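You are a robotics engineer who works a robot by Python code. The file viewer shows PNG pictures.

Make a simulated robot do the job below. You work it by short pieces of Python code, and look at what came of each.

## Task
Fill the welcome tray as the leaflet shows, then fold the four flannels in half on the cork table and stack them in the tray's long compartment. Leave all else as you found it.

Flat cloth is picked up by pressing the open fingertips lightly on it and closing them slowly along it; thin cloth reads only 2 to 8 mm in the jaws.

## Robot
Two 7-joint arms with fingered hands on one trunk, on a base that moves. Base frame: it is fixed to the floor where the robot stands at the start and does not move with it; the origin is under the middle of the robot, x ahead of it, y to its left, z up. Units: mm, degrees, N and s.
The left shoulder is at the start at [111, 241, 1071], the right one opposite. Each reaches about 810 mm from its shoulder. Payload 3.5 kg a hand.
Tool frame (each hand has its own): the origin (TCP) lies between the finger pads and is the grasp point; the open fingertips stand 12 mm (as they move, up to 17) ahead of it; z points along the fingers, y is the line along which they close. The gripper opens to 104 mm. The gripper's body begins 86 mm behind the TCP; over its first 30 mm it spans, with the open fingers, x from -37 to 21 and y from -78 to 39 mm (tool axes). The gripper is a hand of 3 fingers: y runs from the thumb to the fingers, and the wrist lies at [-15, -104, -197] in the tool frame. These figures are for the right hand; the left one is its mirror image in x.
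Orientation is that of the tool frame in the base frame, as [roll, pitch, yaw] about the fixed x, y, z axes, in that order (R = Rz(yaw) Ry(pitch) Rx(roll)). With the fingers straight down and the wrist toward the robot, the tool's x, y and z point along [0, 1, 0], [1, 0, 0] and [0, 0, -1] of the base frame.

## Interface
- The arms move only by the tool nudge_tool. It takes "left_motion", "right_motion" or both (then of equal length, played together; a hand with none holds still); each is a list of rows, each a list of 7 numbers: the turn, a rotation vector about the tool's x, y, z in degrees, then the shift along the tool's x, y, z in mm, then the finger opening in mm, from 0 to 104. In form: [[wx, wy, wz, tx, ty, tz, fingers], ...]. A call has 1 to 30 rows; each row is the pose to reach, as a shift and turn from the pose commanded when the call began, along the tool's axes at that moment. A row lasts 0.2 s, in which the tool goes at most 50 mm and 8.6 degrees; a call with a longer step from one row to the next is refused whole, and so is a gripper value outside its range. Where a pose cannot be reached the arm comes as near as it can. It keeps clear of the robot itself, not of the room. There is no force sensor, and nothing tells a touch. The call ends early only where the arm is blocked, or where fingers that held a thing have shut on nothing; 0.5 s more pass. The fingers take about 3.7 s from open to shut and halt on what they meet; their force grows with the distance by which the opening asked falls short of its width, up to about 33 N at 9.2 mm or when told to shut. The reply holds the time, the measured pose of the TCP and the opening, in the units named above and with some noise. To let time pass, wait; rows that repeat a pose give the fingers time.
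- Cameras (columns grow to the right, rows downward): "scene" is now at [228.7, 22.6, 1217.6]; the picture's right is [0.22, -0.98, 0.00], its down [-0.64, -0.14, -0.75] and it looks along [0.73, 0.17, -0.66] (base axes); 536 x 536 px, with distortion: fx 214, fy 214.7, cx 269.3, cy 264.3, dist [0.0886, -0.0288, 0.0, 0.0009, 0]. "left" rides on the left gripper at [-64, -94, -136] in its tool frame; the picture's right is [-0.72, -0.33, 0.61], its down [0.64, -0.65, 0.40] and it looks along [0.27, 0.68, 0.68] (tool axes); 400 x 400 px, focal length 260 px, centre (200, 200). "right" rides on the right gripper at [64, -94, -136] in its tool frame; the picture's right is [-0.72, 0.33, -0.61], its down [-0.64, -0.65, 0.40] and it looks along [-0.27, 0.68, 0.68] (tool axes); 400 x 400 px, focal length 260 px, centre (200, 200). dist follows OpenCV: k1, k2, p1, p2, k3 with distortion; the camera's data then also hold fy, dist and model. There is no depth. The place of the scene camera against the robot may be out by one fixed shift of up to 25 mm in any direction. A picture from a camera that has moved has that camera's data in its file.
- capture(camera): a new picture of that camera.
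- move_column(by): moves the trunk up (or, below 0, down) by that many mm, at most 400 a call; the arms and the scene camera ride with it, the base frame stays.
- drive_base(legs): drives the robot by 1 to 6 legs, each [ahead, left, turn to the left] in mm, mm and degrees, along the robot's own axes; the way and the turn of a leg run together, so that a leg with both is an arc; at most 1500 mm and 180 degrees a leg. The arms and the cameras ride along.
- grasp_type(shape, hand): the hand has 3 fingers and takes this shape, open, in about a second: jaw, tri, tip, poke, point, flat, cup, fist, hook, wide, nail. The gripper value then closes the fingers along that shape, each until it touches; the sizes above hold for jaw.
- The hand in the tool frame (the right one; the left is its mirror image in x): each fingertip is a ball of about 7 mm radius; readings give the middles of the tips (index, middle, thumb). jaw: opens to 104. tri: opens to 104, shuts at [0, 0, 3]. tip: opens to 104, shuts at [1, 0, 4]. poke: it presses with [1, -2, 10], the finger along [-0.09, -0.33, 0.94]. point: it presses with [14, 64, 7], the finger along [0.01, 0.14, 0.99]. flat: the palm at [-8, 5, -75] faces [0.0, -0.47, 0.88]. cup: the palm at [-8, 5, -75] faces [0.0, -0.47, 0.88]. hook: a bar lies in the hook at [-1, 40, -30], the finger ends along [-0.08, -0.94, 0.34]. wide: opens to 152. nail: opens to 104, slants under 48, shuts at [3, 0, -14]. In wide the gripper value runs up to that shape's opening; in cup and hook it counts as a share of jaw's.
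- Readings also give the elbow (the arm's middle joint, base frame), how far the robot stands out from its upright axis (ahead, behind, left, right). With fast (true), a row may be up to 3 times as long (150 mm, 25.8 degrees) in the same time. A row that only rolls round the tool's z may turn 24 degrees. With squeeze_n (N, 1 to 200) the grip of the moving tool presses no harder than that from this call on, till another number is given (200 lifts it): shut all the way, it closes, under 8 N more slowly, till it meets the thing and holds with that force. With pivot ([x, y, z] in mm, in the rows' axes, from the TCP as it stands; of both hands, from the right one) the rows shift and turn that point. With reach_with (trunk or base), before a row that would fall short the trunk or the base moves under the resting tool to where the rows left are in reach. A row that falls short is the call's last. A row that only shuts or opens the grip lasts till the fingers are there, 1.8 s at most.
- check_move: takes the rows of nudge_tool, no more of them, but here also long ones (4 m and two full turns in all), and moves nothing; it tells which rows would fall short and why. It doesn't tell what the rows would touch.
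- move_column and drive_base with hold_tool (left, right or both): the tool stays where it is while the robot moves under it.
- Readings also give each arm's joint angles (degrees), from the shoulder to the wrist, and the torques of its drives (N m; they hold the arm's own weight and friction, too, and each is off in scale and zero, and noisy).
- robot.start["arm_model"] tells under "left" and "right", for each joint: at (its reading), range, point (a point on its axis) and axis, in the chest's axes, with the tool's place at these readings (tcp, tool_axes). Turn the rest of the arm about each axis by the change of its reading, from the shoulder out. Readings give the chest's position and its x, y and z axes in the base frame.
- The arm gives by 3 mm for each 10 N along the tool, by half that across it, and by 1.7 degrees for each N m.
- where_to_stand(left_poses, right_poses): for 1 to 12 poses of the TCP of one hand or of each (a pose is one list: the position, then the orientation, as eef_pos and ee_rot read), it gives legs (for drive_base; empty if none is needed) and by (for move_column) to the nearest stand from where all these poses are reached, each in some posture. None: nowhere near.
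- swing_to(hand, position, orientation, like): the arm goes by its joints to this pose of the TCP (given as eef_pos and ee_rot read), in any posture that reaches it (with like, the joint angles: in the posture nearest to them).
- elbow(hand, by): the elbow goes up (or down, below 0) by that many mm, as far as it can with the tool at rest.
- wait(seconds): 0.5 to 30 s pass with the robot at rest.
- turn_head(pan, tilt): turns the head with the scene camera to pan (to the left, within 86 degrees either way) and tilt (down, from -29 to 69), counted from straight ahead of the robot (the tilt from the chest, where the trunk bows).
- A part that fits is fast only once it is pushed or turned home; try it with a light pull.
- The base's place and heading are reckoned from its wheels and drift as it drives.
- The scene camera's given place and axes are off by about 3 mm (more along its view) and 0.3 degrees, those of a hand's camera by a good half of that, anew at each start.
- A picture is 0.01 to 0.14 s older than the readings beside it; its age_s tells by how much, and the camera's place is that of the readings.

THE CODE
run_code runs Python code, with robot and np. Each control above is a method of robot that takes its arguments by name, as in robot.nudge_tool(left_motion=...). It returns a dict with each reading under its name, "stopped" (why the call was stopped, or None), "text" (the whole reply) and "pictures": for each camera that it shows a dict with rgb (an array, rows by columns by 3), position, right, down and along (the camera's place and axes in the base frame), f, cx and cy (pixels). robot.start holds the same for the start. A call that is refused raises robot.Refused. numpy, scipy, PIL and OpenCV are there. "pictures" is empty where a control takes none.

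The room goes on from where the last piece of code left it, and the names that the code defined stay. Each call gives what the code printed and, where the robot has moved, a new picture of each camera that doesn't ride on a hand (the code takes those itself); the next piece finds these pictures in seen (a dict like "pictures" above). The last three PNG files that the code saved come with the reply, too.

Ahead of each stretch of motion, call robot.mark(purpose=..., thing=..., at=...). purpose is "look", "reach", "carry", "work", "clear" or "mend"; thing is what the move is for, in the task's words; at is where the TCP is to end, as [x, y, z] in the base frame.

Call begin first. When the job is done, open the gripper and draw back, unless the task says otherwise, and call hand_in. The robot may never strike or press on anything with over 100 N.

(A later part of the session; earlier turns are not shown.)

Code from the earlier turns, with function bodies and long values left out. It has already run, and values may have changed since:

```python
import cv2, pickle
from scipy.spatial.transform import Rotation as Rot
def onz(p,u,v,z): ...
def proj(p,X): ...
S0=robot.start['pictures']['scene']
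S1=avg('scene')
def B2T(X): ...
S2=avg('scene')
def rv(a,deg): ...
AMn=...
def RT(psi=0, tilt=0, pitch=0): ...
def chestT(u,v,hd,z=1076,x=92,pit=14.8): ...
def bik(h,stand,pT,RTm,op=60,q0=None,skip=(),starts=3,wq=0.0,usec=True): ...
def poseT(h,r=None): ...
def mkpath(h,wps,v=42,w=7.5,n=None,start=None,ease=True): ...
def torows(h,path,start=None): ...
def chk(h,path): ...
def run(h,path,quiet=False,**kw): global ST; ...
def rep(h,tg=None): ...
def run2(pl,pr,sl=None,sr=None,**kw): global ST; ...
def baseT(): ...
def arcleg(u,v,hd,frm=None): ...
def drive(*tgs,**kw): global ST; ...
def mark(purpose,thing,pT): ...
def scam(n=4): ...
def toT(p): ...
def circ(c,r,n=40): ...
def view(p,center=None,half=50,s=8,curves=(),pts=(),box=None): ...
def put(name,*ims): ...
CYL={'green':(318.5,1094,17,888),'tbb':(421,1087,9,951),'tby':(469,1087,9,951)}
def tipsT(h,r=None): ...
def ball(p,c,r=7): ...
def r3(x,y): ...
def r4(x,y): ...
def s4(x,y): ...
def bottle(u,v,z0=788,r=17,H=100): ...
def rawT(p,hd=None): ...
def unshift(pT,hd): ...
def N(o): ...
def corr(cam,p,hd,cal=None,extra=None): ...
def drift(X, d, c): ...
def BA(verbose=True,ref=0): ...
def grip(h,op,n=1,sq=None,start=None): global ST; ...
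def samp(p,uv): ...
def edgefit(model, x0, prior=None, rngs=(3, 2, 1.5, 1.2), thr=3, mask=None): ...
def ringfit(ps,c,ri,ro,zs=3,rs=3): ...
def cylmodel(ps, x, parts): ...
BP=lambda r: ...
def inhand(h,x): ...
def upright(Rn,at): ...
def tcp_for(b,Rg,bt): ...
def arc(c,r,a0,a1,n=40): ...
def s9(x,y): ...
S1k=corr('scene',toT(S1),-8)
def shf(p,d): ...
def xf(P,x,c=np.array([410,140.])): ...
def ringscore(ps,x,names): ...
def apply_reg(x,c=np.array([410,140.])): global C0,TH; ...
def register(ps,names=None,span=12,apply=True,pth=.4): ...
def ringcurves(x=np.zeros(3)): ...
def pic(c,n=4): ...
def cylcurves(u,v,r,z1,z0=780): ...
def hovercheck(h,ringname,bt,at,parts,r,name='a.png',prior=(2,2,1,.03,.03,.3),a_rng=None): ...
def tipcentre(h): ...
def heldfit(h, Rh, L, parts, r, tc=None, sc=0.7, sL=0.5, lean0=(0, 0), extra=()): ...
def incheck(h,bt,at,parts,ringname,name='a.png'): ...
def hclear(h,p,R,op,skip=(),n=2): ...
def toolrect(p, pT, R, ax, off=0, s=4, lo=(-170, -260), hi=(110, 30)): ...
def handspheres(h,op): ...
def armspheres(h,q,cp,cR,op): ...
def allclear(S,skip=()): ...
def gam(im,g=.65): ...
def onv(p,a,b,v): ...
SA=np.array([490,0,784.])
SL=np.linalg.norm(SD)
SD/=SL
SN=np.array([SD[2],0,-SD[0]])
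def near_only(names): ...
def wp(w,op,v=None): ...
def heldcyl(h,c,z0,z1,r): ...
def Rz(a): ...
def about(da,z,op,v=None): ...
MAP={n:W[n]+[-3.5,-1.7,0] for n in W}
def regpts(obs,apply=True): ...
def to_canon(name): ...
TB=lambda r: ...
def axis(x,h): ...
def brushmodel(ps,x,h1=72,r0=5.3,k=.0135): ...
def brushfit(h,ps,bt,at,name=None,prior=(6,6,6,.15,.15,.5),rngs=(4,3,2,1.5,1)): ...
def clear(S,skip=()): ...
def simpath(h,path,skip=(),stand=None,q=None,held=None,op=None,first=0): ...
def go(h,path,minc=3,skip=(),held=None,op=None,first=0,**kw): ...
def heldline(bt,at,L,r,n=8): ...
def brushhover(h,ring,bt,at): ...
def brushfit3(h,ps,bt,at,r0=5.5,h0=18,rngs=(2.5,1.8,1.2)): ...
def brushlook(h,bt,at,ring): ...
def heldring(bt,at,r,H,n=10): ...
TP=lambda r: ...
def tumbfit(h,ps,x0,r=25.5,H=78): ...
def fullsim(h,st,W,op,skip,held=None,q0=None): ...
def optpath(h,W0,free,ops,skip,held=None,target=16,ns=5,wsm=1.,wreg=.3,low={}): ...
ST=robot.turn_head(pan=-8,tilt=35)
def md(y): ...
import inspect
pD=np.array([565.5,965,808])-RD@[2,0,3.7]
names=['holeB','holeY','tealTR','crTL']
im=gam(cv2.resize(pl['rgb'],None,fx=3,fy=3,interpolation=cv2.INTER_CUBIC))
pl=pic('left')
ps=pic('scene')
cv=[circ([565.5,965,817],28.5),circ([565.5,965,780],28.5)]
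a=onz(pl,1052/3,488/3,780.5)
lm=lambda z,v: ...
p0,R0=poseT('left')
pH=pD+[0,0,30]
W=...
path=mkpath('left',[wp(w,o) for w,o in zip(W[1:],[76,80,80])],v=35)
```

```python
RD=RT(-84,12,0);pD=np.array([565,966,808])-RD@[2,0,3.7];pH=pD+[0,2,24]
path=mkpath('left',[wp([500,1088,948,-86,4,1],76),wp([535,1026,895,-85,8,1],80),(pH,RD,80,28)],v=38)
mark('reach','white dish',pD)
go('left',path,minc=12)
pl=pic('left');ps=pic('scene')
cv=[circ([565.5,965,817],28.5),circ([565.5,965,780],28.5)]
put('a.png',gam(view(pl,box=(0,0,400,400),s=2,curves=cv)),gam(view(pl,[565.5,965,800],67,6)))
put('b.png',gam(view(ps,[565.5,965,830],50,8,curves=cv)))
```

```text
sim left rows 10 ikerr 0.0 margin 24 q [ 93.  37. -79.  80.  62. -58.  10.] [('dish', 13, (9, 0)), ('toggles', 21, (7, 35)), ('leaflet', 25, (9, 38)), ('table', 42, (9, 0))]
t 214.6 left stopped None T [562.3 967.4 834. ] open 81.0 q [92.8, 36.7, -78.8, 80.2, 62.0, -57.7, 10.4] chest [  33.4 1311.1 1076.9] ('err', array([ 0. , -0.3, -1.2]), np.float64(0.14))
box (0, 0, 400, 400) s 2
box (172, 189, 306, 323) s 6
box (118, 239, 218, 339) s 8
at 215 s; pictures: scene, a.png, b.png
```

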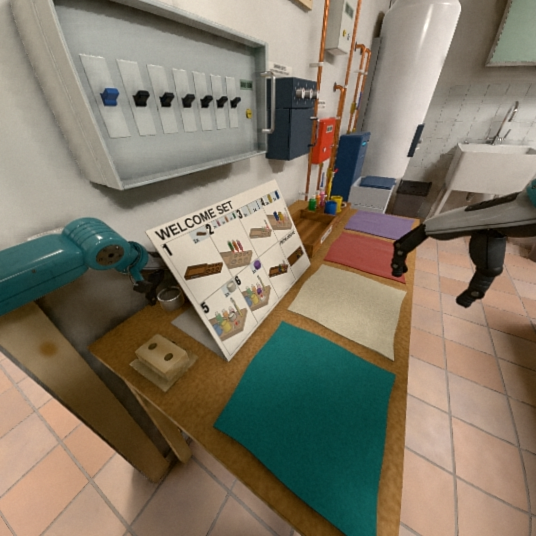

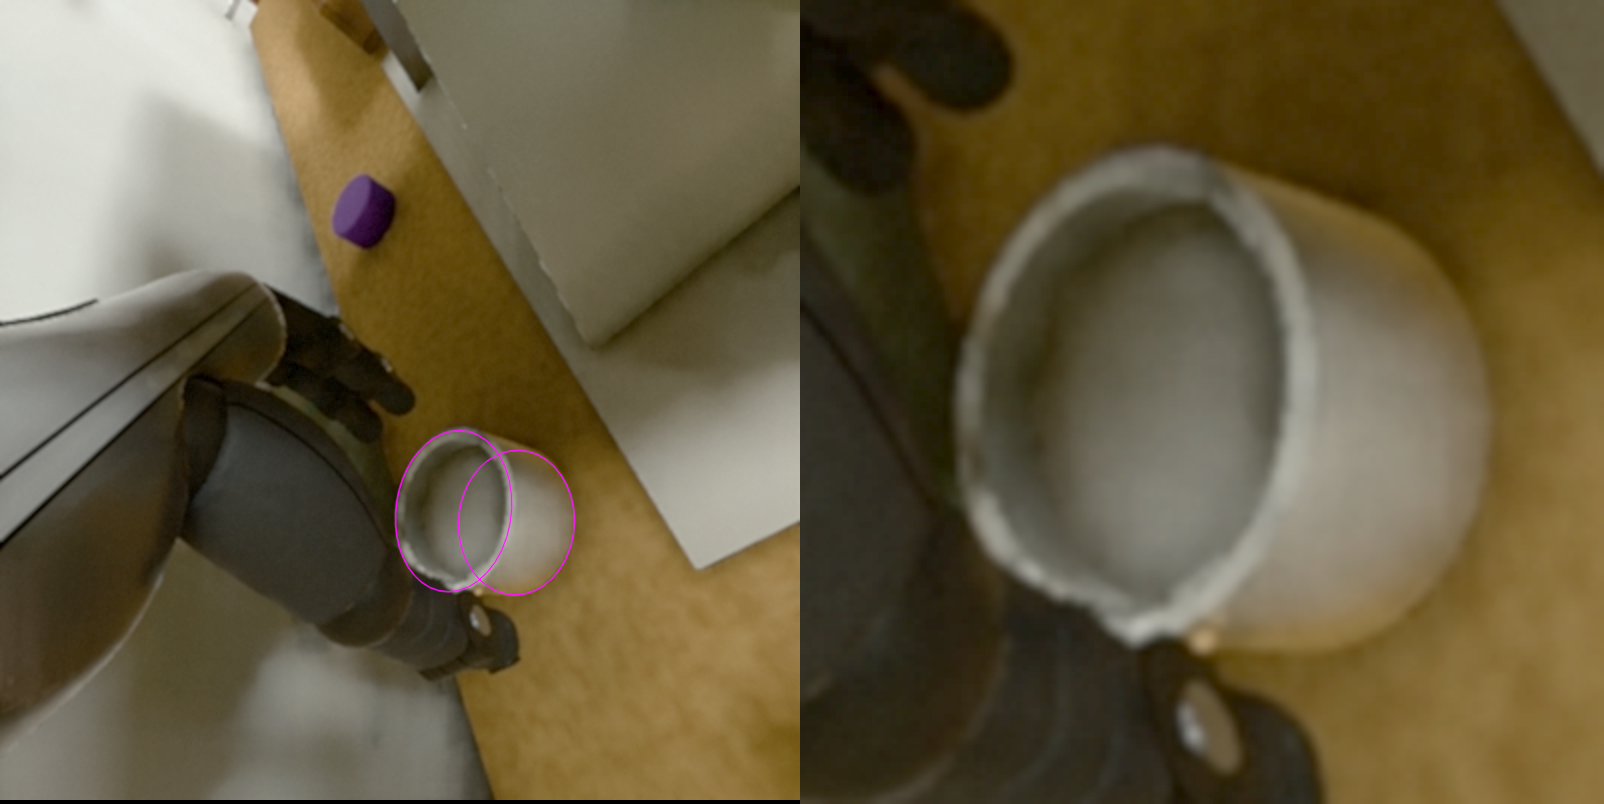

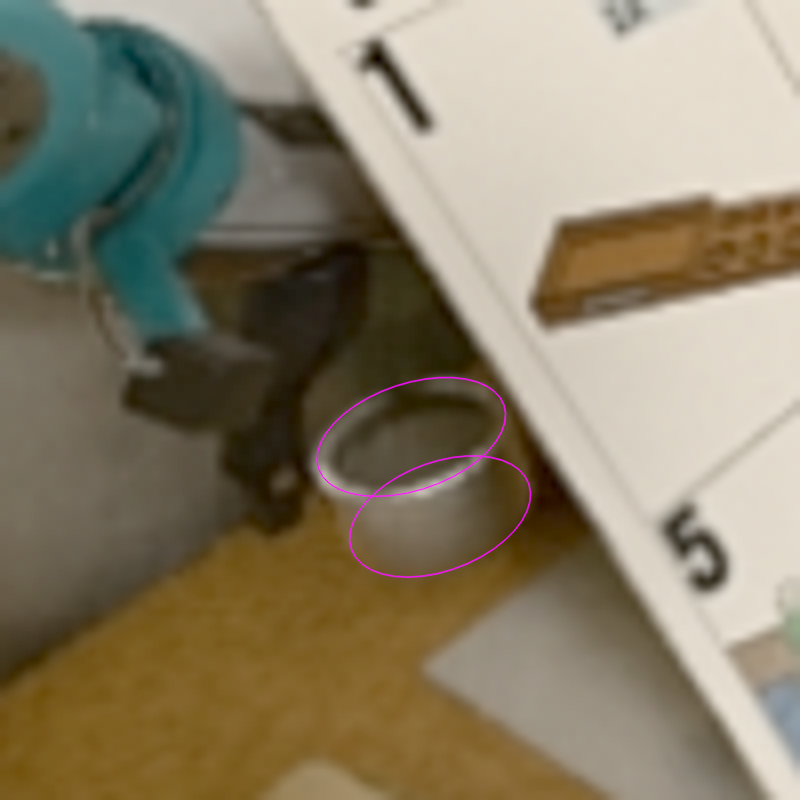

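```python
Ld2=pl
def dm(x,z0=780.3):
    b=np.array([x[0],x[1],z0,0,0])
    return cylmodel([pl],b,[('side',x[2],3,x[3]-3),('near',x[2],0,0),('far',x[2],x[3],0),('full',x[4],x[3],0)])
x=edgefit(dm,[565.5,965,28.7,37,25.5],[5,5,2,3,2],rngs=(2,1.5,1.2),mask=None);print(np.round(x,2).tolist())
cv=[c for _,c in dm(x)]
put('a.png',*[gam(view(pl,[565.5,965,800],55,5,curves=cv+[cylmodel([pl],np.array([x[0],x[1],780.3,0,0]),[('far',x[4],x[3]-d,0)])[0][1]])) for d in (8,11,14)])
def sm(x,z0=780.3):
    b=np.array([x[0],x[1],z0,0,0])
    return cylmodel([pl],b,[('side',x[2],3,x[3]-3),('near',x[2],0,0),('far',x[2],x[3],0)])
xs=edgefit(sm,[561.3,729,21.7,23.7],[8,8,2,3],rngs=(3,2,1.5,1.2));print(np.round(xs,2).tolist())
put('b.png',gam(view(pl,[561.3,727.5,792],30,12,curves=[c for _,c in sm(xs)])),gam(view(pl,[561.3,727.5,792],30,12)))
```

```text
edgefit n [19, 25, 25, 20, 37] med px 0.18
[566.24, 963.41, 29.82, 33.37, 25.37]
box (184, 201, 294, 311) s 5
box (184, 201, 294, 311) s 5
box (184, 201, 294, 311) s 5
  edgefit n [25, 25, 25, 25] med px 0.07
[563.08, 731.96, 21.1, 22.75]
box (151, 73, 211, 133) s 12
box (151, 73, 211, 133) s 12
at 215 s; pictures: a.png, b.png
```

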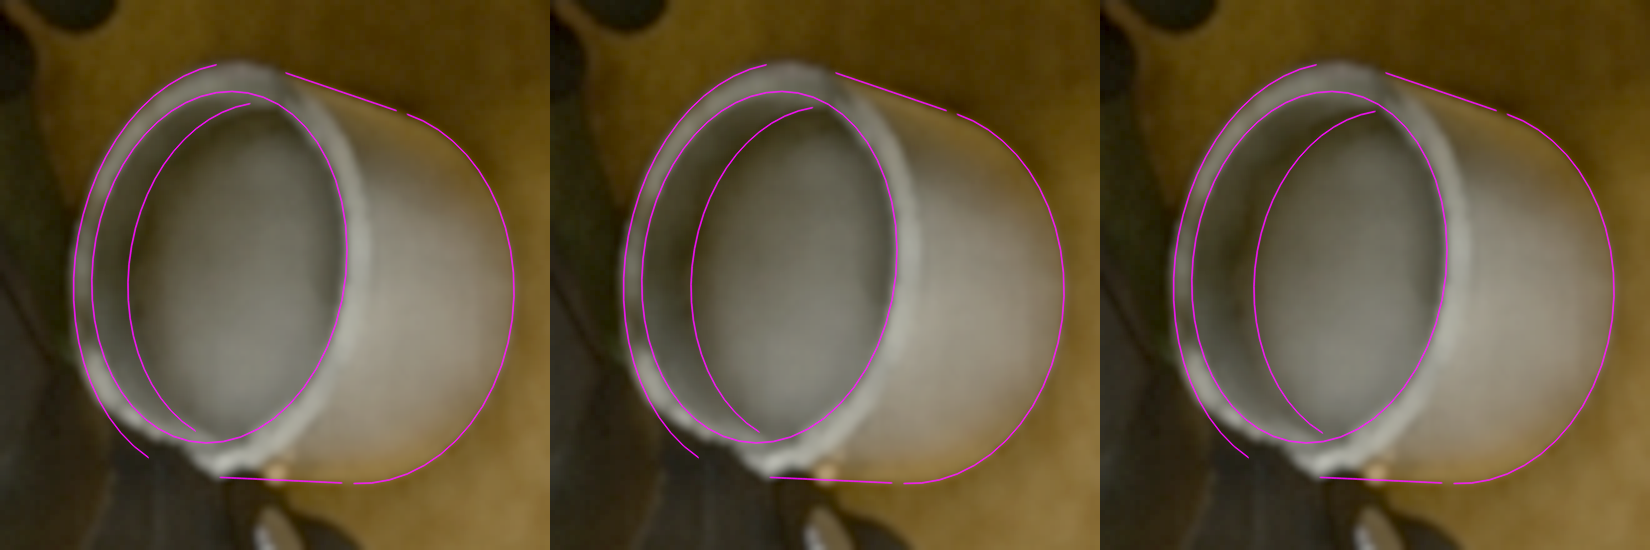

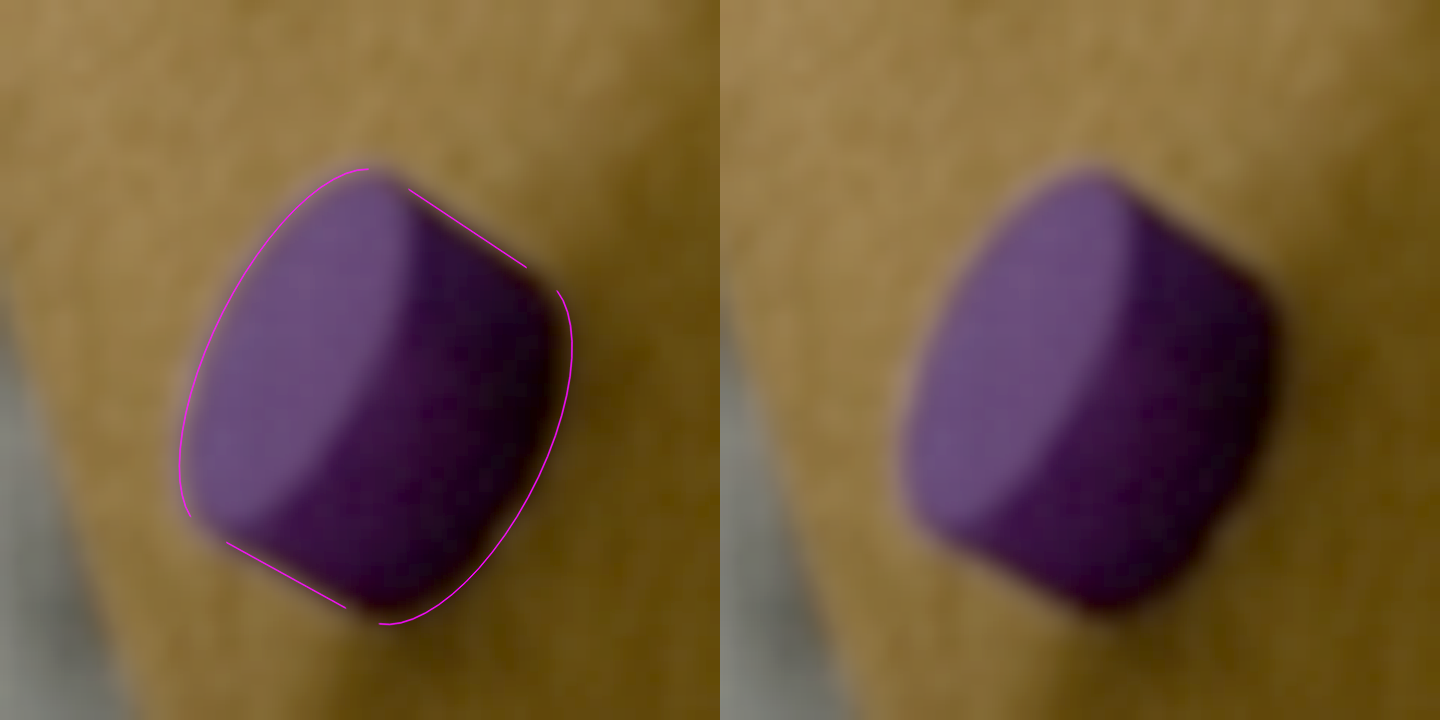

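```python
CYL['dish']=(566,963.8,29.5,814);CYL['soap']=(563,731,21.5,803)
pD=np.array([566,963.8,806])-RD@[2,0,3.7]
p0,R0=poseT('left')
path=mkpath('left',[(pD+[0,0,12],RD,79,12),(pD,RD,72,12)])
go('left',path,minc=2)
grip('left',0,sq=12)
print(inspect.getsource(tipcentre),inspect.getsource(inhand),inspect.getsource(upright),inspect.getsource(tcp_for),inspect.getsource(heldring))
pl=pic('left')
x=edgefit(dm,[566,963.8,29.7,33.4,25.4],[5,5,.5,.5,.5],rngs=(2,1.5,1.2),mask=60);print(np.round(x,2).tolist())
put('a.png',gam(view(pl,box=(150,150,350,350),s=4,curves=[c for _,c in dm(x)])),gam(view(pl,box=(150,150,350,350),s=4)))
```

```text
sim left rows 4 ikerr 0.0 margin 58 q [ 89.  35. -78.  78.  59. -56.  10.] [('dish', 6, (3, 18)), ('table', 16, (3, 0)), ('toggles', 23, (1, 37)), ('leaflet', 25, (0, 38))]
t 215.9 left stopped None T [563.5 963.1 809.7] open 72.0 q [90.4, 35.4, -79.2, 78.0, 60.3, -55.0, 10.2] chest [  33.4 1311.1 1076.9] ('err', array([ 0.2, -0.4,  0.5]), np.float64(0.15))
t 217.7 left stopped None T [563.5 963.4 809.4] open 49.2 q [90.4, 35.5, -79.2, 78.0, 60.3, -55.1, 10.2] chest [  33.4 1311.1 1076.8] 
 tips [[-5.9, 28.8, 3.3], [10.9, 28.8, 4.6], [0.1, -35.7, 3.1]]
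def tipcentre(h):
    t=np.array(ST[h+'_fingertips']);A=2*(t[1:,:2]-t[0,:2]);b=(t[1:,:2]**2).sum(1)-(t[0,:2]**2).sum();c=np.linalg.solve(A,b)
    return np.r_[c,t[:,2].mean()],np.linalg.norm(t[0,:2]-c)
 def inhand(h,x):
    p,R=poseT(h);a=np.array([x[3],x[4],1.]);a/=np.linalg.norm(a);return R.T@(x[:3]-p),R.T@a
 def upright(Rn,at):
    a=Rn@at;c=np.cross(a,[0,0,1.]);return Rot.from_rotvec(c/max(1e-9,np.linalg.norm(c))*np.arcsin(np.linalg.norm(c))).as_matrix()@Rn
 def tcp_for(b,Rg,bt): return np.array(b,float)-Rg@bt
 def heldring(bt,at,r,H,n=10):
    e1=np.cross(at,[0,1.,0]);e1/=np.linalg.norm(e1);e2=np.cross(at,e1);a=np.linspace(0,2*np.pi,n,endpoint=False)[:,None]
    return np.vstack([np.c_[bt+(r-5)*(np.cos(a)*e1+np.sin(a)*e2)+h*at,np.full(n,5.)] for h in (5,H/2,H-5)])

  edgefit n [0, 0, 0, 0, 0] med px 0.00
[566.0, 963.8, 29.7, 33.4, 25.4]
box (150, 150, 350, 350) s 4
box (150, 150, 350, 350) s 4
at 218 s; pictures: scene, a.png
```

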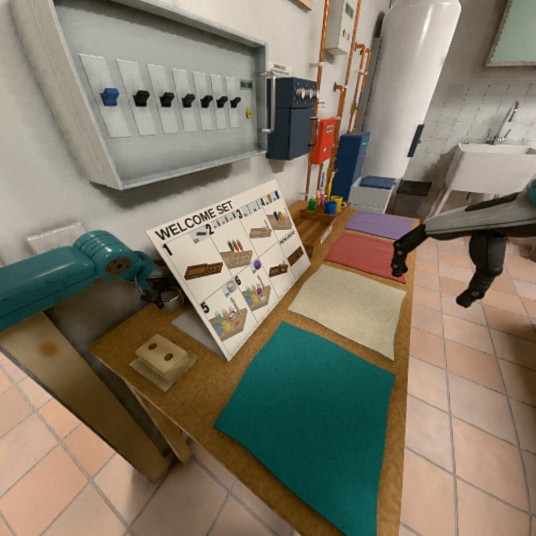

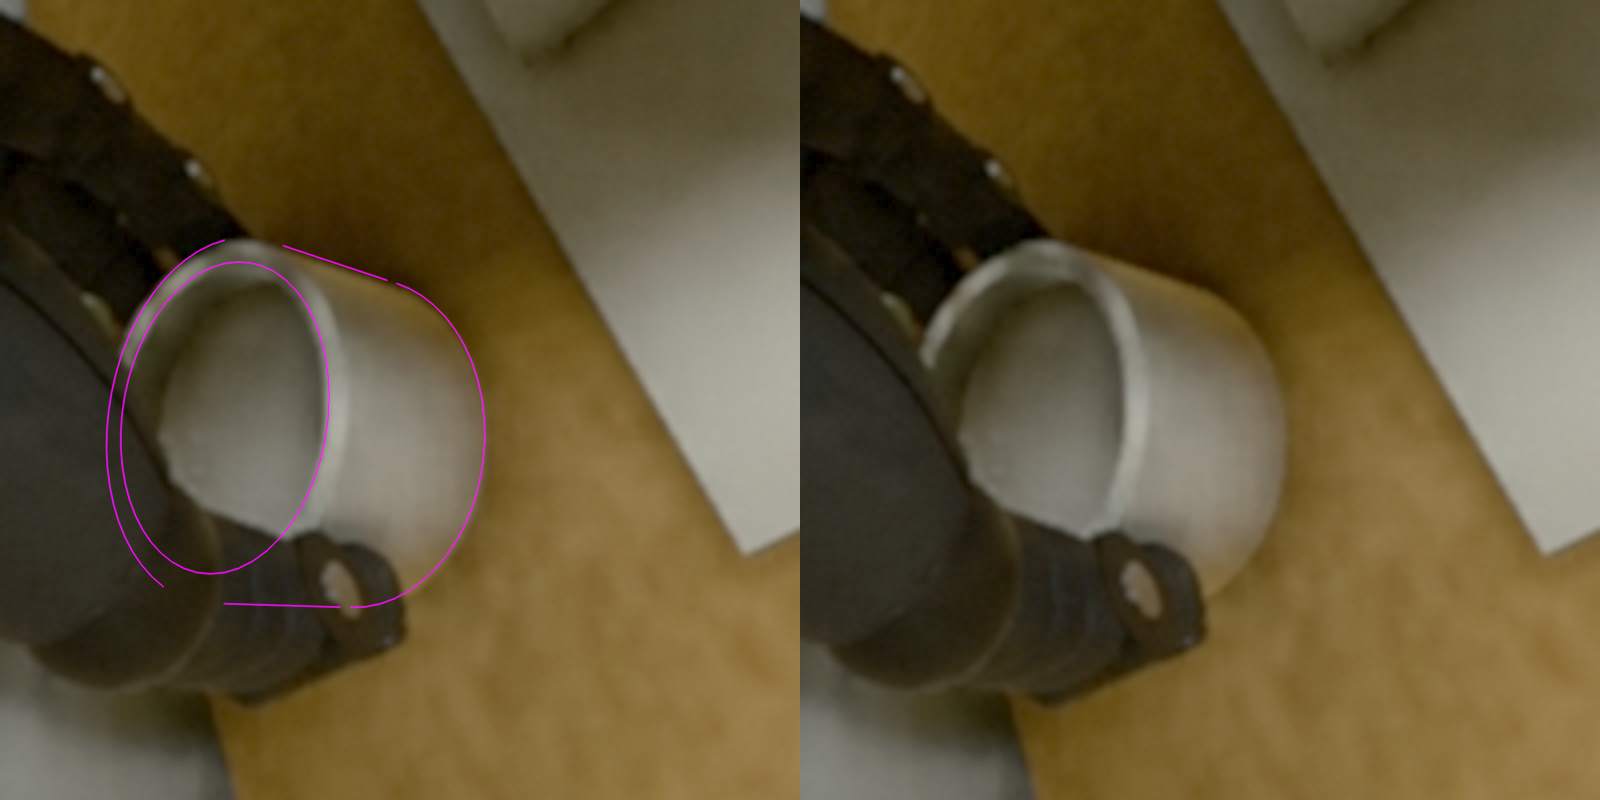

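```python
print(tipcentre('left'))
x=edgefit(dm,[566,963.8,29.7,33.4,25.4],[5,5,.5,.5,.5],rngs=(2,1.5,1.2),mask=None);print(np.round(x,2).tolist())
btD,atD=inhand('left',np.array([566,963.8,780.3,0,0]));print(btD,atD)
Ld3=pl
HD=heldring(btD,atD,29.5,33.5)
del CYL['dish']
p0,R0=poseT('left')
path=mkpath('left',[(p0+[0,2,22],R0,0,18),wp([540,1030,890,-84,12,0],0),wp([500,1095,950,-83,12,0],0),wp([455,1150,990,-82,12,0],0)],v=38)
mark('carry','white dish',[360.9,56.7,825])
go('left',path,held=HD,op=52,first=1)
pl=pic('left')
put('a.png',gam(view(Ld3,box=(150,150,350,350),s=4)),gam(view(pl,box=(150,150,350,350),s=4)))
```

```text
(array([ 2.5, -2.9,  3.7]), np.float64(32.840140544609795))
  edgefit n [0, 25, 22, 11, 21] med px 0.13
[566.76, 964.45, 30.1, 33.45, 25.31]
[-3.5 -0.1 29. ] [ 0.2 -0.  -1. ]
 sim left rows 10 ikerr 0.1 margin 13 q [112.  64. -72. 131.  78. -83.  33.] [('toggles', 24, (1, 37)), ('leaflet', 25, (1, 38)), ('table', 28, (1, 59)), ('wall', 35, (1, 54))]
t 220.1 left stopped None T [ 454.6 1150.5  989.5] open 48.4 q [108.4, 63.6, -68.0, 131.8, 77.2, -84.2, 33.0] chest [  33.4 1311.1 1077. ] ('err', array([-0.4,  0.5, -0.5]), np.float64(0.32))
box (150, 150, 350, 350) s 4
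box (150, 150, 350, 350) s 4
at 220 s; pictures: scene, a.png
```

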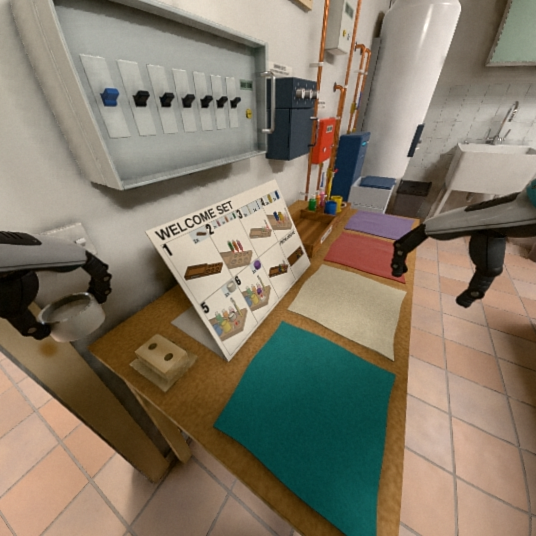

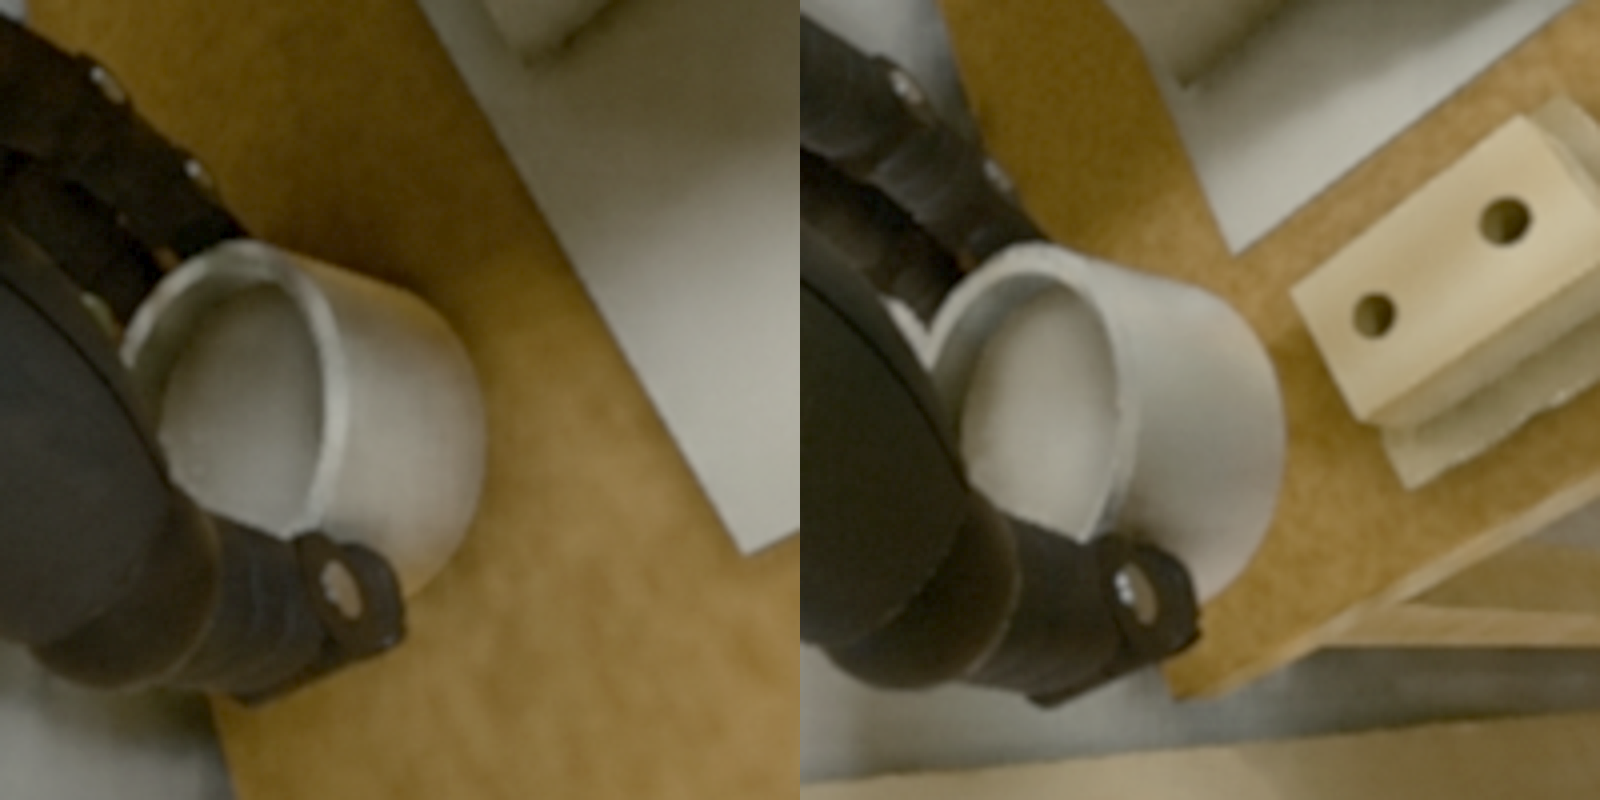

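```python
for psi,tilt,pit in [(65,0,0),(75,0,0),(75,-4,0),(85,-4,0),(85,-8,0),(75,-4,3)]:
    R=RT(psi,tilt,pit);p=np.array([563,731,797])-R@[-2,0,3.7]
    print(psi,tilt,pit,hclear('right',p,R,62,skip=('soap',),n=4))
    if (psi,tilt,pit) in [(75,0,0),(75,-4,0),(85,-8,0)]:
        for st in [(-245,470,45),(-245,400,50),(-245,450,65),(-245,380,70),(-245,520,75)]:
            print('   ',st,bik('right',chestT(*st),p,R,62,skip=('soap','table','plate'),starts=2))
```

```text
65 0 0 [('strut', -6, 38), ('table', 9, 0), ('leaflet', 23, 38), ('wall', 25, 13)]
75 0 0 [('table', 9, 0), ('strut', 14, 38), ('plate', 33, 18), ('wall', 33, 13)]
    (-245, 470, 45) (array([ 92.,  23., -26.,  12.,  59., -62., -55.]), 15.7, 10, [('leaflet', -29, 42), ('strut', 9, 38)])
    (-245, 400, 50) (array([ 92.,  23., -23.,  11.,  55., -58., -51.]), 27.6, 9, [('leaflet', -15, 42), ('strut', 14, 38)])
    (-245, 450, 65) (array([ 67.,  57., -21.,  42.,  75., -68., -43.]), 0.0, 40, [('leaflet', -8, 42), ('strut', 14, 38)])
    (-245, 380, 70) (array([ 80.,  53., -27.,  23.,  73., -65., -49.]), 0.1, 21, [('leaflet', -16, 42), ('strut', 14, 38)])
    (-245, 520, 75) (array([  5.,  71.,  31.,  55.,  89., -69., -47.]), 0.0, 46, [('leaflet', -15, 43), ('strut', 14, 38)])
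75 -4 0 [('strut', 5, 38), ('table', 9, 0), ('leaflet', 29, 38), ('plate', 33, 18)]
    (-245, 470, 45) (array([ 92.,  22., -24.,  12.,  55., -60., -56.]), 7.5, 10, [('leaflet', -35, 42), ('strut', 4, 38)])
    (-245, 400, 50) (array([ 92.,  22., -25.,  11.,  54., -56., -51.]), 19.9, 9, [('leaflet', -21, 42), ('strut', 9, 38)])
    (-245, 450, 65) (array([ 62.,  59., -21.,  50.,  73., -65., -39.]), 0.0, 48, [('leaflet', -13, 42), ('strut', 5, 38)])
    (-245, 380, 70) (array([ 73.,  57., -32.,  36.,  76., -62., -41.]), 0.0, 34, [('leaflet', -17, 42), ('strut', 5, 38)])
    (-245, 520, 75) (array([ -0.,  69.,  36.,  61.,  84., -67., -44.]), 0.0, 48, [('leaflet', -20, 42), ('strut', 5, 38)])
85 -4 0 [('table', 9, 0), ('strut', 27, 38), ('wall', 34, 37), ('plate', 39, 18)]
85 -8 0 [('table', 8, 0), ('strut', 20, 38), ('leaflet', 37, 38), ('plate', 39, 18)]
    (-245, 470, 45) (array([ 92.,  22., -20.,  12.,  54., -62., -68.]), 9.5, 10, [('leaflet', -33, 42), ('strut', 19, 38)])
    (-245, 400, 50) (array([ 92.,  23., -25.,  11.,  57., -58., -63.]), 21.8, 9, [('leaflet', -19, 42), ('strut', 24, 38)])
    (-245, 450, 65) (array([ 63.,  58., -19.,  48.,  75., -67., -52.]), 0.0, 46, [('leaflet', -11, 42), ('strut', 20, 38)])
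    (-245, 380, 70) (array([ 72.,  54., -21.,  34.,  70., -66., -56.]), 0.0, 32, [('leaflet', -16, 42), ('strut', 20, 38)])
    (-245, 520, 75) (array([  1.,  70.,  35.,  60.,  88., -68., -57.]), 0.0, 47, [('leaflet', -17, 42), ('strut', 20, 38)])
75 -4 3 [('table', 8, 18), ('strut', 9, 38), ('leaflet', 30, 38), ('plate', 32, 18)]
at 220 s; pictures: none, as the robot has not moved
```

```python
print(SA,SD,SL,SN)
for psi,tilt,pit in [(70,8,3),(65,12,3),(60,15,3),(55,20,3),(60,20,3),(50,25,3),(45,30,3),(60,15,8),(55,20,8)]:
    R=RT(psi,tilt,pit);p=np.array([563,731,797])-R@[-2,0,3.7]
    print(psi,tilt,pit,hclear('right',p,R,62,skip=('soap',),n=4),'wrist',p+R@[-15,-104,-197])
    for st in [(-245,470,55),(-245,450,65),(-245,500,70)]:
        print('   ',st,bik('right',chestT(*st),p,R,62,skip=('soap','table','plate'),starts=1))
```

```text
[490.   0. 784.] [-0.3  0.   1. ] 211.96697856034086 [1.  0.  0.3]
70 8 3 [('table', 8, 18), ('wall', 22, 31), ('strut', 27, 38), ('plate', 29, 18)] wrist [562.3 609.8 988.2]
    (-245, 470, 55) (array([ 87.,  39., -22.,  15.,  69., -68., -52.]), 0.5, 13, [('leaflet', -13, 43), ('wall', 22, 31)])
    (-245, 450, 65) (array([ 69.,  56., -18.,  34.,  78., -69., -43.]), 0.0, 32, [('leaflet', -1, 43), ('wall', 22, 31)])
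    (-245, 500, 70) (array([ 39.,  69.,   1.,  46.,  90., -69., -43.]), 0.0, 44, [('leaflet', -2, 43), ('wall', 22, 31)])
65 12 3 [('table', 8, 18), ('wall', 16, 31), ('plate', 26, 18), ('strut', 28, 38)] wrist [564.2 604.7 984.9]
    (-245, 470, 55) (array([ 87.,  39., -19.,  14.,  67., -67., -48.]), 0.8, 12, [('leaflet', -10, 43), ('wall', 17, 31)])
    (-245, 450, 65) (array([ 69.,  56., -20.,  33.,  81., -68., -39.]), 0.0, 31, [('leaflet', 3, 43), ('wall', 16, 31)])
    (-245, 500, 70) (array([ 39.,  68.,   3.,  45.,  90., -69., -38.]), 0.0, 43, [('leaflet', 0, 43), ('wall', 16, 31)])
60 15 3 [('table', 8, 18), ('wall', 13, 31), ('plate', 24, 18), ('strut', 26, 38)] wrist [561.9 600.2 981.8]
    (-245, 470, 55) (array([ 82.,  41., -23.,  21.,  73., -66., -39.]), 0.1, 19, [('leaflet', -1, 43), ('wall', 13, 31)])
    (-245, 450, 65) (array([ 66.,  57., -16.,  36.,  80., -67., -32.]), 0.0, 34, [('leaflet', 8, 43), ('wall', 13, 31)])
    (-245, 500, 70) (array([ 36.,  67.,   6.,  47.,  89., -68., -33.]), 0.0, 45, [('leaflet', 5, 43), ('wall', 13, 31)])
55 20 3 [('wall', 8, 31), ('table', 8, 9), ('plate', 22, 18), ('strut', 31, 38)] wrist [564.1 591.7 975.5]
    (-245, 470, 55) (array([ 81.,  41., -19.,  20.,  72., -66., -35.]), 0.1, 18, [('leaflet', 4, 43), ('wall', 8, 31)])
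    (-245, 450, 65) (array([ 64.,  57., -14.,  35.,  81., -66., -28.]), 0.0, 33, [('wall', 8, 31), ('leaflet', 14, 43)])
    (-245, 500, 70) (array([ 35.,  66.,  10.,  45.,  89., -68., -29.]), 0.0, 43, [('wall', 8, 31), ('leaflet', 9, 43)])
60 20 3 [('wall', 7, 31), ('table', 8, 9), ('plate', 24, 18), ('strut', 41, 38)] wrist [576.3 592.3 975.5]
    (-245, 470, 55) (array([ 86.,  40., -23.,  12.,  76., -67., -43.]), 7.7, 10, [('leaflet', 0, 43), ('wall', 13, 31)])
    (-245, 450, 65) (array([ 77.,  52., -13.,  18.,  75., -71., -42.]), 0.2, 16, [('leaflet', -3, 43), ('wall', 7, 31)])
    (-245, 500, 70) (array([ 46.,  66.,   2.,  36.,  89., -73., -38.]), 0.0, 34, [('leaflet', 0, 43), ('wall', 7, 31)])
50 25 3 [('wall', 4, 31), ('table', 7, 9), ('plate', 19, 18), ('strut', 36, 18)] wrist [564.3 582.3 967.7]
    (-245, 470, 55) (array([ 78.,  42., -16.,  23.,  73., -65., -29.]), 0.1, 21, [('wall', 4, 31), ('leaflet', 14, 43)])
    (-245, 450, 65) (array([ 61.,  56.,  -9.,  36.,  81., -66., -23.]), 0.0, 34, [('wall', 4, 31), ('leaflet', 22, 43)])
    (-245, 500, 70) (array([ 33.,  65.,  14.,  45.,  88., -68., -24.]), 0.0, 43, [('wall', 4, 31), ('leaflet', 15, 43)])
45 30 3 [('wall', 1, 31), ('table', 7, 9), ('plate', 17, 18), ('strut', 33, 18)] wrist [562.3 572.5 958.6]
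    (-245, 470, 55) (array([ 74.,  43., -13.,  27.,  75., -64., -22.]), 0.0, 25, [('wall', 1, 31), ('leaflet', 25, 43)])
    (-245, 450, 65) (array([ 57.,  56.,  -3.,  38.,  81., -65., -18.]), 0.0, 36, [('wall', 1, 31), ('leaflet', 31, 43)])
    (-245, 500, 70) (array([ 30.,  63.,  20.,  46.,  88., -68., -20.]), 0.0, 44, [('wall', 1, 31), ('leaflet', 22, 43)])
60 15 8 [('table', 5, 18), ('wall', 16, 31), ('plate', 23, 18), ('strut', 27, 38)] wrist [554.1 586.6 971.2]
    (-245, 470, 55) (array([ 72.,  45., -20.,  34.,  78., -63., -35.]), 0.0, 32, [('wall', 16, 31), ('leaflet', 20, 42)])
    (-245, 450, 65) (array([ 56.,  57.,  -8.,  43.,  82., -64., -32.]), 0.0, 41, [('wall', 16, 31), ('leaflet', 24, 42)])
    (-245, 500, 70) (array([ 27.,  65.,  18.,  51.,  88., -66., -34.]), 0.0, 49, [('wall', 16, 31), ('leaflet', 18, 43)])
55 20 8 [('table', 5, 18), ('wall', 12, 31), ('plate', 20, 18), ('strut', 30, 38)] wrist [555.5 579.3 964.9]
    (-245, 470, 55) (array([ 71.,  45., -16.,  34.,  77., -63., -31.]), 0.0, 32, [('wall', 12, 31), ('leaflet', 26, 43)])
    (-245, 450, 65) (array([ 55.,  57.,  -4.,  43.,  82., -63., -28.]), 0.0, 41, [('wall', 12, 31), ('leaflet', 30, 42)])
    (-245, 500, 70) (array([ 27.,  64.,  21.,  50.,  88., -66., -30.]), 0.0, 48, [('wall', 12, 31), ('leaflet', 21, 43)])
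at 220 s; pictures: none, as the robot has not moved
```

```python
qr=np.array(ST['right_joint angles']);print(qr)
def relpose(h,st):
    b=baseT();p,R=poseT(h);Rz=rv([0,0,1],st[2]-b[2]);return np.array([st[0],st[1],0])+Rz@(p-[b[0],b[1],0]),Rz@R
for ori in [(60,12,6),(58,15,6)]:
  R=RT(*ori);p=np.array([563,731,796])-R@[-2,0,3.7]
  for st in [(-245,470,50),(-245,470,58),(-245,450,65),(-245,420,65),(-245,480,65),(-245,440,72)]:
    s0=relpose('right',st)
    path=mkpath('right',[wp([330,520,980,70,5,5],62),wp([470,520,930,62,8,8],62),wp([535,640,860,60,10,8],62),(p+[0,0,25],R,62),(p,R,62)],start=s0)
    print(ori,st,s0[0]);simpath('right',path,skip=('soap','table'),stand=chestT(*st),first=len(path)-3)
```

```text
[102.6  78.2 -59.2 128.7  93.8 -78.5  23.2]
(60, 12, 6) (-245, 470, 50) [ 257.5  641.  1000.1]
 sim right rows 16 ikerr 0.2 margin 13 q [ 88.  40. -62.  24. 105. -54. -38.] [('leaflet', 6, (14, 42)), ('wall', 18, (14, 13)), ('strut', 18, (15, 38)), ('plate', 23, (15, 18))]
(60, 12, 6) (-245, 470, 58) [ 228.8  709.3 1000.1]
 sim right rows 19 ikerr 0.1 margin 9 q [ 84.  60. -71.  42. 115. -49. -32.] [('leaflet', 14, (17, 42)), ('wall', 18, (17, 13)), ('strut', 18, (18, 38)), ('plate', 23, (18, 18))]
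(60, 12, 6) (-245, 450, 65) [ 196.1  745.2 1000.1]
 sim right rows 21 ikerr 0.2 margin 6 q [ 82.  70. -76.  46. 123. -45. -33.] [('leaflet', 14, (19, 42)), ('wall', 18, (19, 13)), ('strut', 18, (20, 38)), ('plate', 23, (20, 18))]
(60, 12, 6) (-245, 420, 65) [ 196.1  715.2 1000.1]
 sim right rows 20 ikerr 0.2 margin 7 q [ 83.  64. -72.  40. 118. -47. -32.] [('leaflet', 15, (18, 42)), ('wall', 18, (18, 13)), ('strut', 18, (19, 38)), ('plate', 23, (19, 18))]
(60, 12, 6) (-245, 480, 65) [ 196.1  775.2 1000.1]
 sim right rows 22 ikerr 0.2 margin 4 q [ 83.  76. -80.  51. 128. -44. -35.] [('leaflet', 12, (20, 42)), ('wall', 18, (20, 13)), ('strut', 18, (21, 38)), ('plate', 23, (21, 18))]
(60, 12, 6) (-245, 440, 72) [ 156.8  786.8 1000.1]
 sim right rows 23 ikerr 0.3 margin 2 q [ 83.  81. -85.  49. 135. -43. -38.] [('leaflet', 11, (21, 42)), ('wall', 18, (21, 13)), ('strut', 18, (22, 38)), ('plate', 23, (22, 18))]
(58, 15, 6) (-245, 470, 50) [ 257.5  641.  1000.1]
 sim right rows 16 ikerr 0.5 margin 13 q [ 89.  38. -59.  18. 105. -56. -39.] [('leaflet', 7, (15, 42)), ('wall', 15, (14, 13)), ('strut', 22, (15, 38)), ('plate', 22, (15, 18))]
(58, 15, 6) (-245, 470, 58) [ 228.8  709.3 1000.1]
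 sim right rows 19 ikerr 0.1 margin 9 q [ 83.  60. -69.  40. 116. -50. -32.] [('wall', 15, (17, 13)), ('leaflet', 18, (17, 42)), ('strut', 22, (18, 38)), ('plate', 22, (18, 18))]
(58, 15, 6) (-245, 450, 65) [ 196.1  745.2 1000.1]
 sim right rows 21 ikerr 0.2 margin 6 q [ 81.  70. -74.  44. 124. -47. -33.] [('wall', 15, (19, 13)), ('leaflet', 18, (19, 42)), ('strut', 22, (20, 38)), ('plate', 22, (20, 18))]
(58, 15, 6) (-245, 420, 65) [ 196.1  715.2 1000.1]
 sim right rows 20 ikerr 0.2 margin 7 q [ 82.  63. -70.  37. 119. -49. -32.] [('wall', 15, (18, 13)), ('leaflet', 18, (18, 42)), ('strut', 22, (19, 38)), ('plate', 22, (19, 18))]
(58, 15, 6) (-245, 480, 65) [ 196.1  775.2 1000.1]
 sim right rows 22 ikerr 0.2 margin 4 q [ 80.  75. -77.  49. 130. -45. -35.] [('wall', 15, (20, 13)), ('leaflet', 16, (20, 42)), ('strut', 22, (21, 38)), ('plate', 22, (21, 18))]
(58, 15, 6) (-245, 440, 72) [ 156.8  786.8 1000.1]
 sim right rows 23 ikerr 0.3 margin 2 q [ 80.  80. -82.  46. 138. -44. -38.] [('leaflet', 15, (21, 42)), ('wall', 15, (21, 13)), ('strut', 22, (22, 38)), ('plate', 22, (22, 18))]
at 220 s; pictures: none, as the robot has not moved
```

```python
print(AMn['right']['rng'].T)
RS=RT(58,14,6);pS=np.array([563,731,796])-RS@[-2,0,3.7]
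for st in [(-245,400,56),(-245,430,58),(-245,400,62)]:
    s0=relpose('right',st);hd=st[2]+29.6
    W=optpath('right',[[*s0[0],hd,0,0],[345,530,990,68,6,8],[455,500,950,60,10,10],[528,630,875,58,13,9],[*(pS+[0,0,24]),58,14,6]],[1,2,3],[68,68,68,64,62],('table','soap'),target=28,low={'wall':18,'strut':22})
    path=mkpath('right',[wp(w,62) for w in W[1:]]+[(pS,RS,62)],start=s0)
    simpath('right',path,skip=('soap','table'),stand=chestT(*st))
```

```text
[[ -66.  -23. -147.    2. -164. -115. -172.]
 [ 170.  147.  147.  144.  164.  115.  172.]]
[351.4 511.1 955.2  83.6  -2.8   0.6] [('leaflet', 41, 11), ('traylong', 108, 18), ('strut', 115, 13)]
[461.1 497.9 905.1  80.8  -1.   -1. ] [('leaflet', 26, 4), ('traylong', 82, 0), ('key', 84, 37)]
[548.  586.1 853.5  76.3  10.3   2.9] [('wall', 17, 37), ('traylong', 37, 18), ('fuse', 37, 37)]
[561.9 731.2 824.1  58.   14.    6. ] [('wall', 15, 13), ('strut', 24, 38), ('leaflet', 27, 38)]
 sim right rows 17 ikerr 8.2 margin 9 q [ 90.  36. -53.  12.  98. -54. -39.] [('leaflet', 1, (15, 42)), ('key', 11, (9, 41)), ('wall', 15, (15, 13)), ('strut', 19, (16, 38))]
[340.7 518.9 961.2  79.3  -0.9   1.4] [('leaflet', 44, 11), ('traylong', 113, 18), ('strut', 113, 13)]
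[456.2 493.5 910.   74.    1.2  -0.7] [('leaflet', 25, 4), ('traylong', 88, 9), ('key', 94, 37)]
[551.5 584.5 853.7  71.8  12.1   2.3] [('wall', 17, 37), ('traylong', 38, 18), ('fuse', 40, 37)]
[561.9 731.2 824.1  58.   14.    6. ] [('wall', 15, 13), ('strut', 24, 38), ('leaflet', 27, 38)]
 sim right rows 18 ikerr 0.1 margin 12 q [ 84.  50. -61.  31. 106. -52. -31.] [('key', 9, (9, 37)), ('leaflet', 14, (16, 42)), ('wall', 15, (16, 13)), ('strut', 19, (17, 38))]
[335.8 519.7 958.9  79.6  -0.5   2. ] [('leaflet', 47, 11), ('traylong', 110, 18), ('strut', 115, 13)]
[457.7 493.7 907.7  72.4   1.5  -0.3] [('leaflet', 25, 4), ('traylong', 86, 18), ('key', 96, 37)]
[553.4 585.2 852.9  70.5  12.3   2. ] [('wall', 17, 37), ('traylong', 39, 18), ('fuse', 39, 37)]
[561.9 731.2 824.1  58.   14.    6. ] [('wall', 15, 13), ('strut', 24, 38), ('leaflet', 27, 38)]
 sim right rows 19 ikerr 0.1 margin 11 q [ 84.  52. -61.  28. 107. -52. -32.] [('key', 9, (10, 37)), ('leaflet', 14, (16, 42)), ('wall', 15, (17, 13)), ('strut', 19, (18, 38))]
at 220 s; pictures: none, as the robot has not moved
```

```python
print(B2T([0,0,0]),S0['position'],S1['position'],S2['position'])
ps=pic('scene')
line=lambda u:np.array([[u,v,0] for v in np.arange(-200,1000,50.)])
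put('a.png',view(ps,box=(0,0,536,536),s=1.6,curves=[line(-600),line(-900)]),view(S1k,box=(0,0,536,536),s=1.6,curves=[np.array([[u,v,0] for v in np.arange(700,2000,50.)]) for u in (-300,-600)]))
```

```text
[-414.    46.3    0. ] [ 228.7   22.6 1217.6] [ 211.7   74.8 1238.7] [ 136.1  869.1 1229.1]
box (0, 0, 536, 536) s 1.6
box (0, 0, 536, 536) s 1.6
at 220 s; pictures: a.png
```

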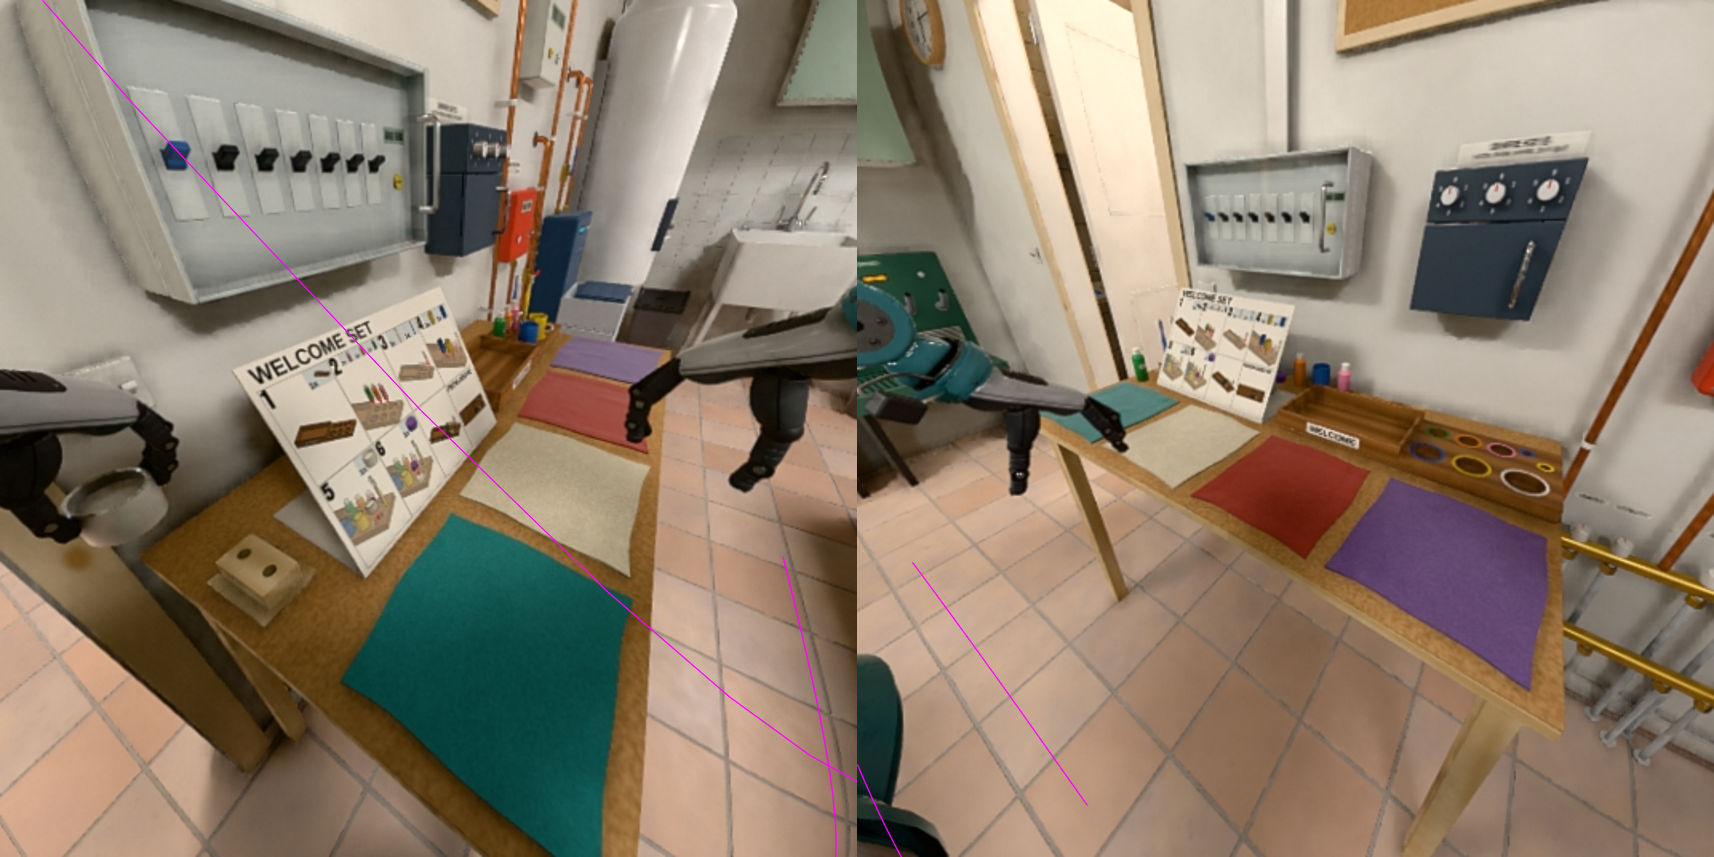

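```python
mark('reach','purple soap',pS)
drive((-262,1330,0),(-245,440,59))
ps=pic('scene');pr=pic('right')
def markmap(p,s):
    im=gam(cv2.resize(p['rgb'],None,fx=s,fy=s,interpolation=cv2.INTER_CUBIC))
    for n in MAP:
        if (MAP[n]-p['position'])@p['along']<30: continue
        uv=proj(p,MAP[n])*s
        if (uv>0).all() and (uv<im.shape[0]).all():
            print(n,MAP[n],uv.round());cv2.drawMarker(im,(int(uv[0]),int(uv[1])),(255,0,255),cv2.MARKER_CROSS,10,1)
    return im
put('a.png',markmap(ps,2.5));put('b.png',markmap(pr,3))
```

```text
t 227.3 stopped None baseT [-228.1  437.5   61.5] L [-201.5  970.4  989.7] R [226.8 704.  999.9]
redTL [273.  550.1 782.5] [1236. 1085.]
crTR [270.  583.3 782.5] [1172. 1040.]
tealTL [ 274.1 1119.6  782.5] [687. 665.]
tealTR [274.9 871.3 782.5] [831. 774.]
tealBR [ 22.8 873.7 782.3] [631. 908.]
crTL [280.4 829.9 782.5] [868. 797.]
crBL [ 28.  844.6 783.3] [656. 932.]
leafBL [ 320.6 1026.4  778.7] [759. 688.]
cap [ 319.3 1093.5  880.4] [729. 600.]
topFR [ 396.4 1059.8  814.3] [784. 635.]
baseFR [ 388.3 1045.6  779.4] [785. 663.]
hole [ 415.3 1084.3  815.4] [781. 623.]
btop [ 417.2 1085.2  949.6] [794. 531.]
leafTL [ 472.9 1020.3 1042.2] [883. 458.]
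holeB [ 415.7 1085.   815.4] [781. 623.]
holeY [ 462.6 1085.   815.4] [804. 612.]
tabBL [ 614.7 1146.9  780. ] [835. 589.]
tealTL [ 274.1 1119.6  782.5] [645. 453.]
tealTR [274.9 871.3 782.5] [515. 676.]
tealBR [ 22.8 873.7 782.3] [138. 352.]
crTL [280.4 829.9 782.5] [491. 737.]
crBL [ 28.  844.6 783.3] [101. 386.]
leafBL [ 320.6 1026.4  778.7] [647. 566.]
cap [ 319.3 1093.5  880.4] [770. 443.]
topFR [ 396.4 1059.8  814.3] [762. 585.]
baseFR [ 388.3 1045.6  779.4] [717. 609.]
hole [ 415.3 1084.3  815.4] [785. 581.]
btop [ 417.2 1085.2  949.6] [944. 497.]
leafTL [ 472.9 1020.3 1042.2] [1157.  551.]
holeB [ 415.7 1085.   815.4] [786. 580.]
holeY [ 462.6 1085.   815.4] [824. 619.]
tabBL [ 614.7 1146.9  780. ] [907. 695.]
at 227 s; pictures: scene, a.png, b.png
```

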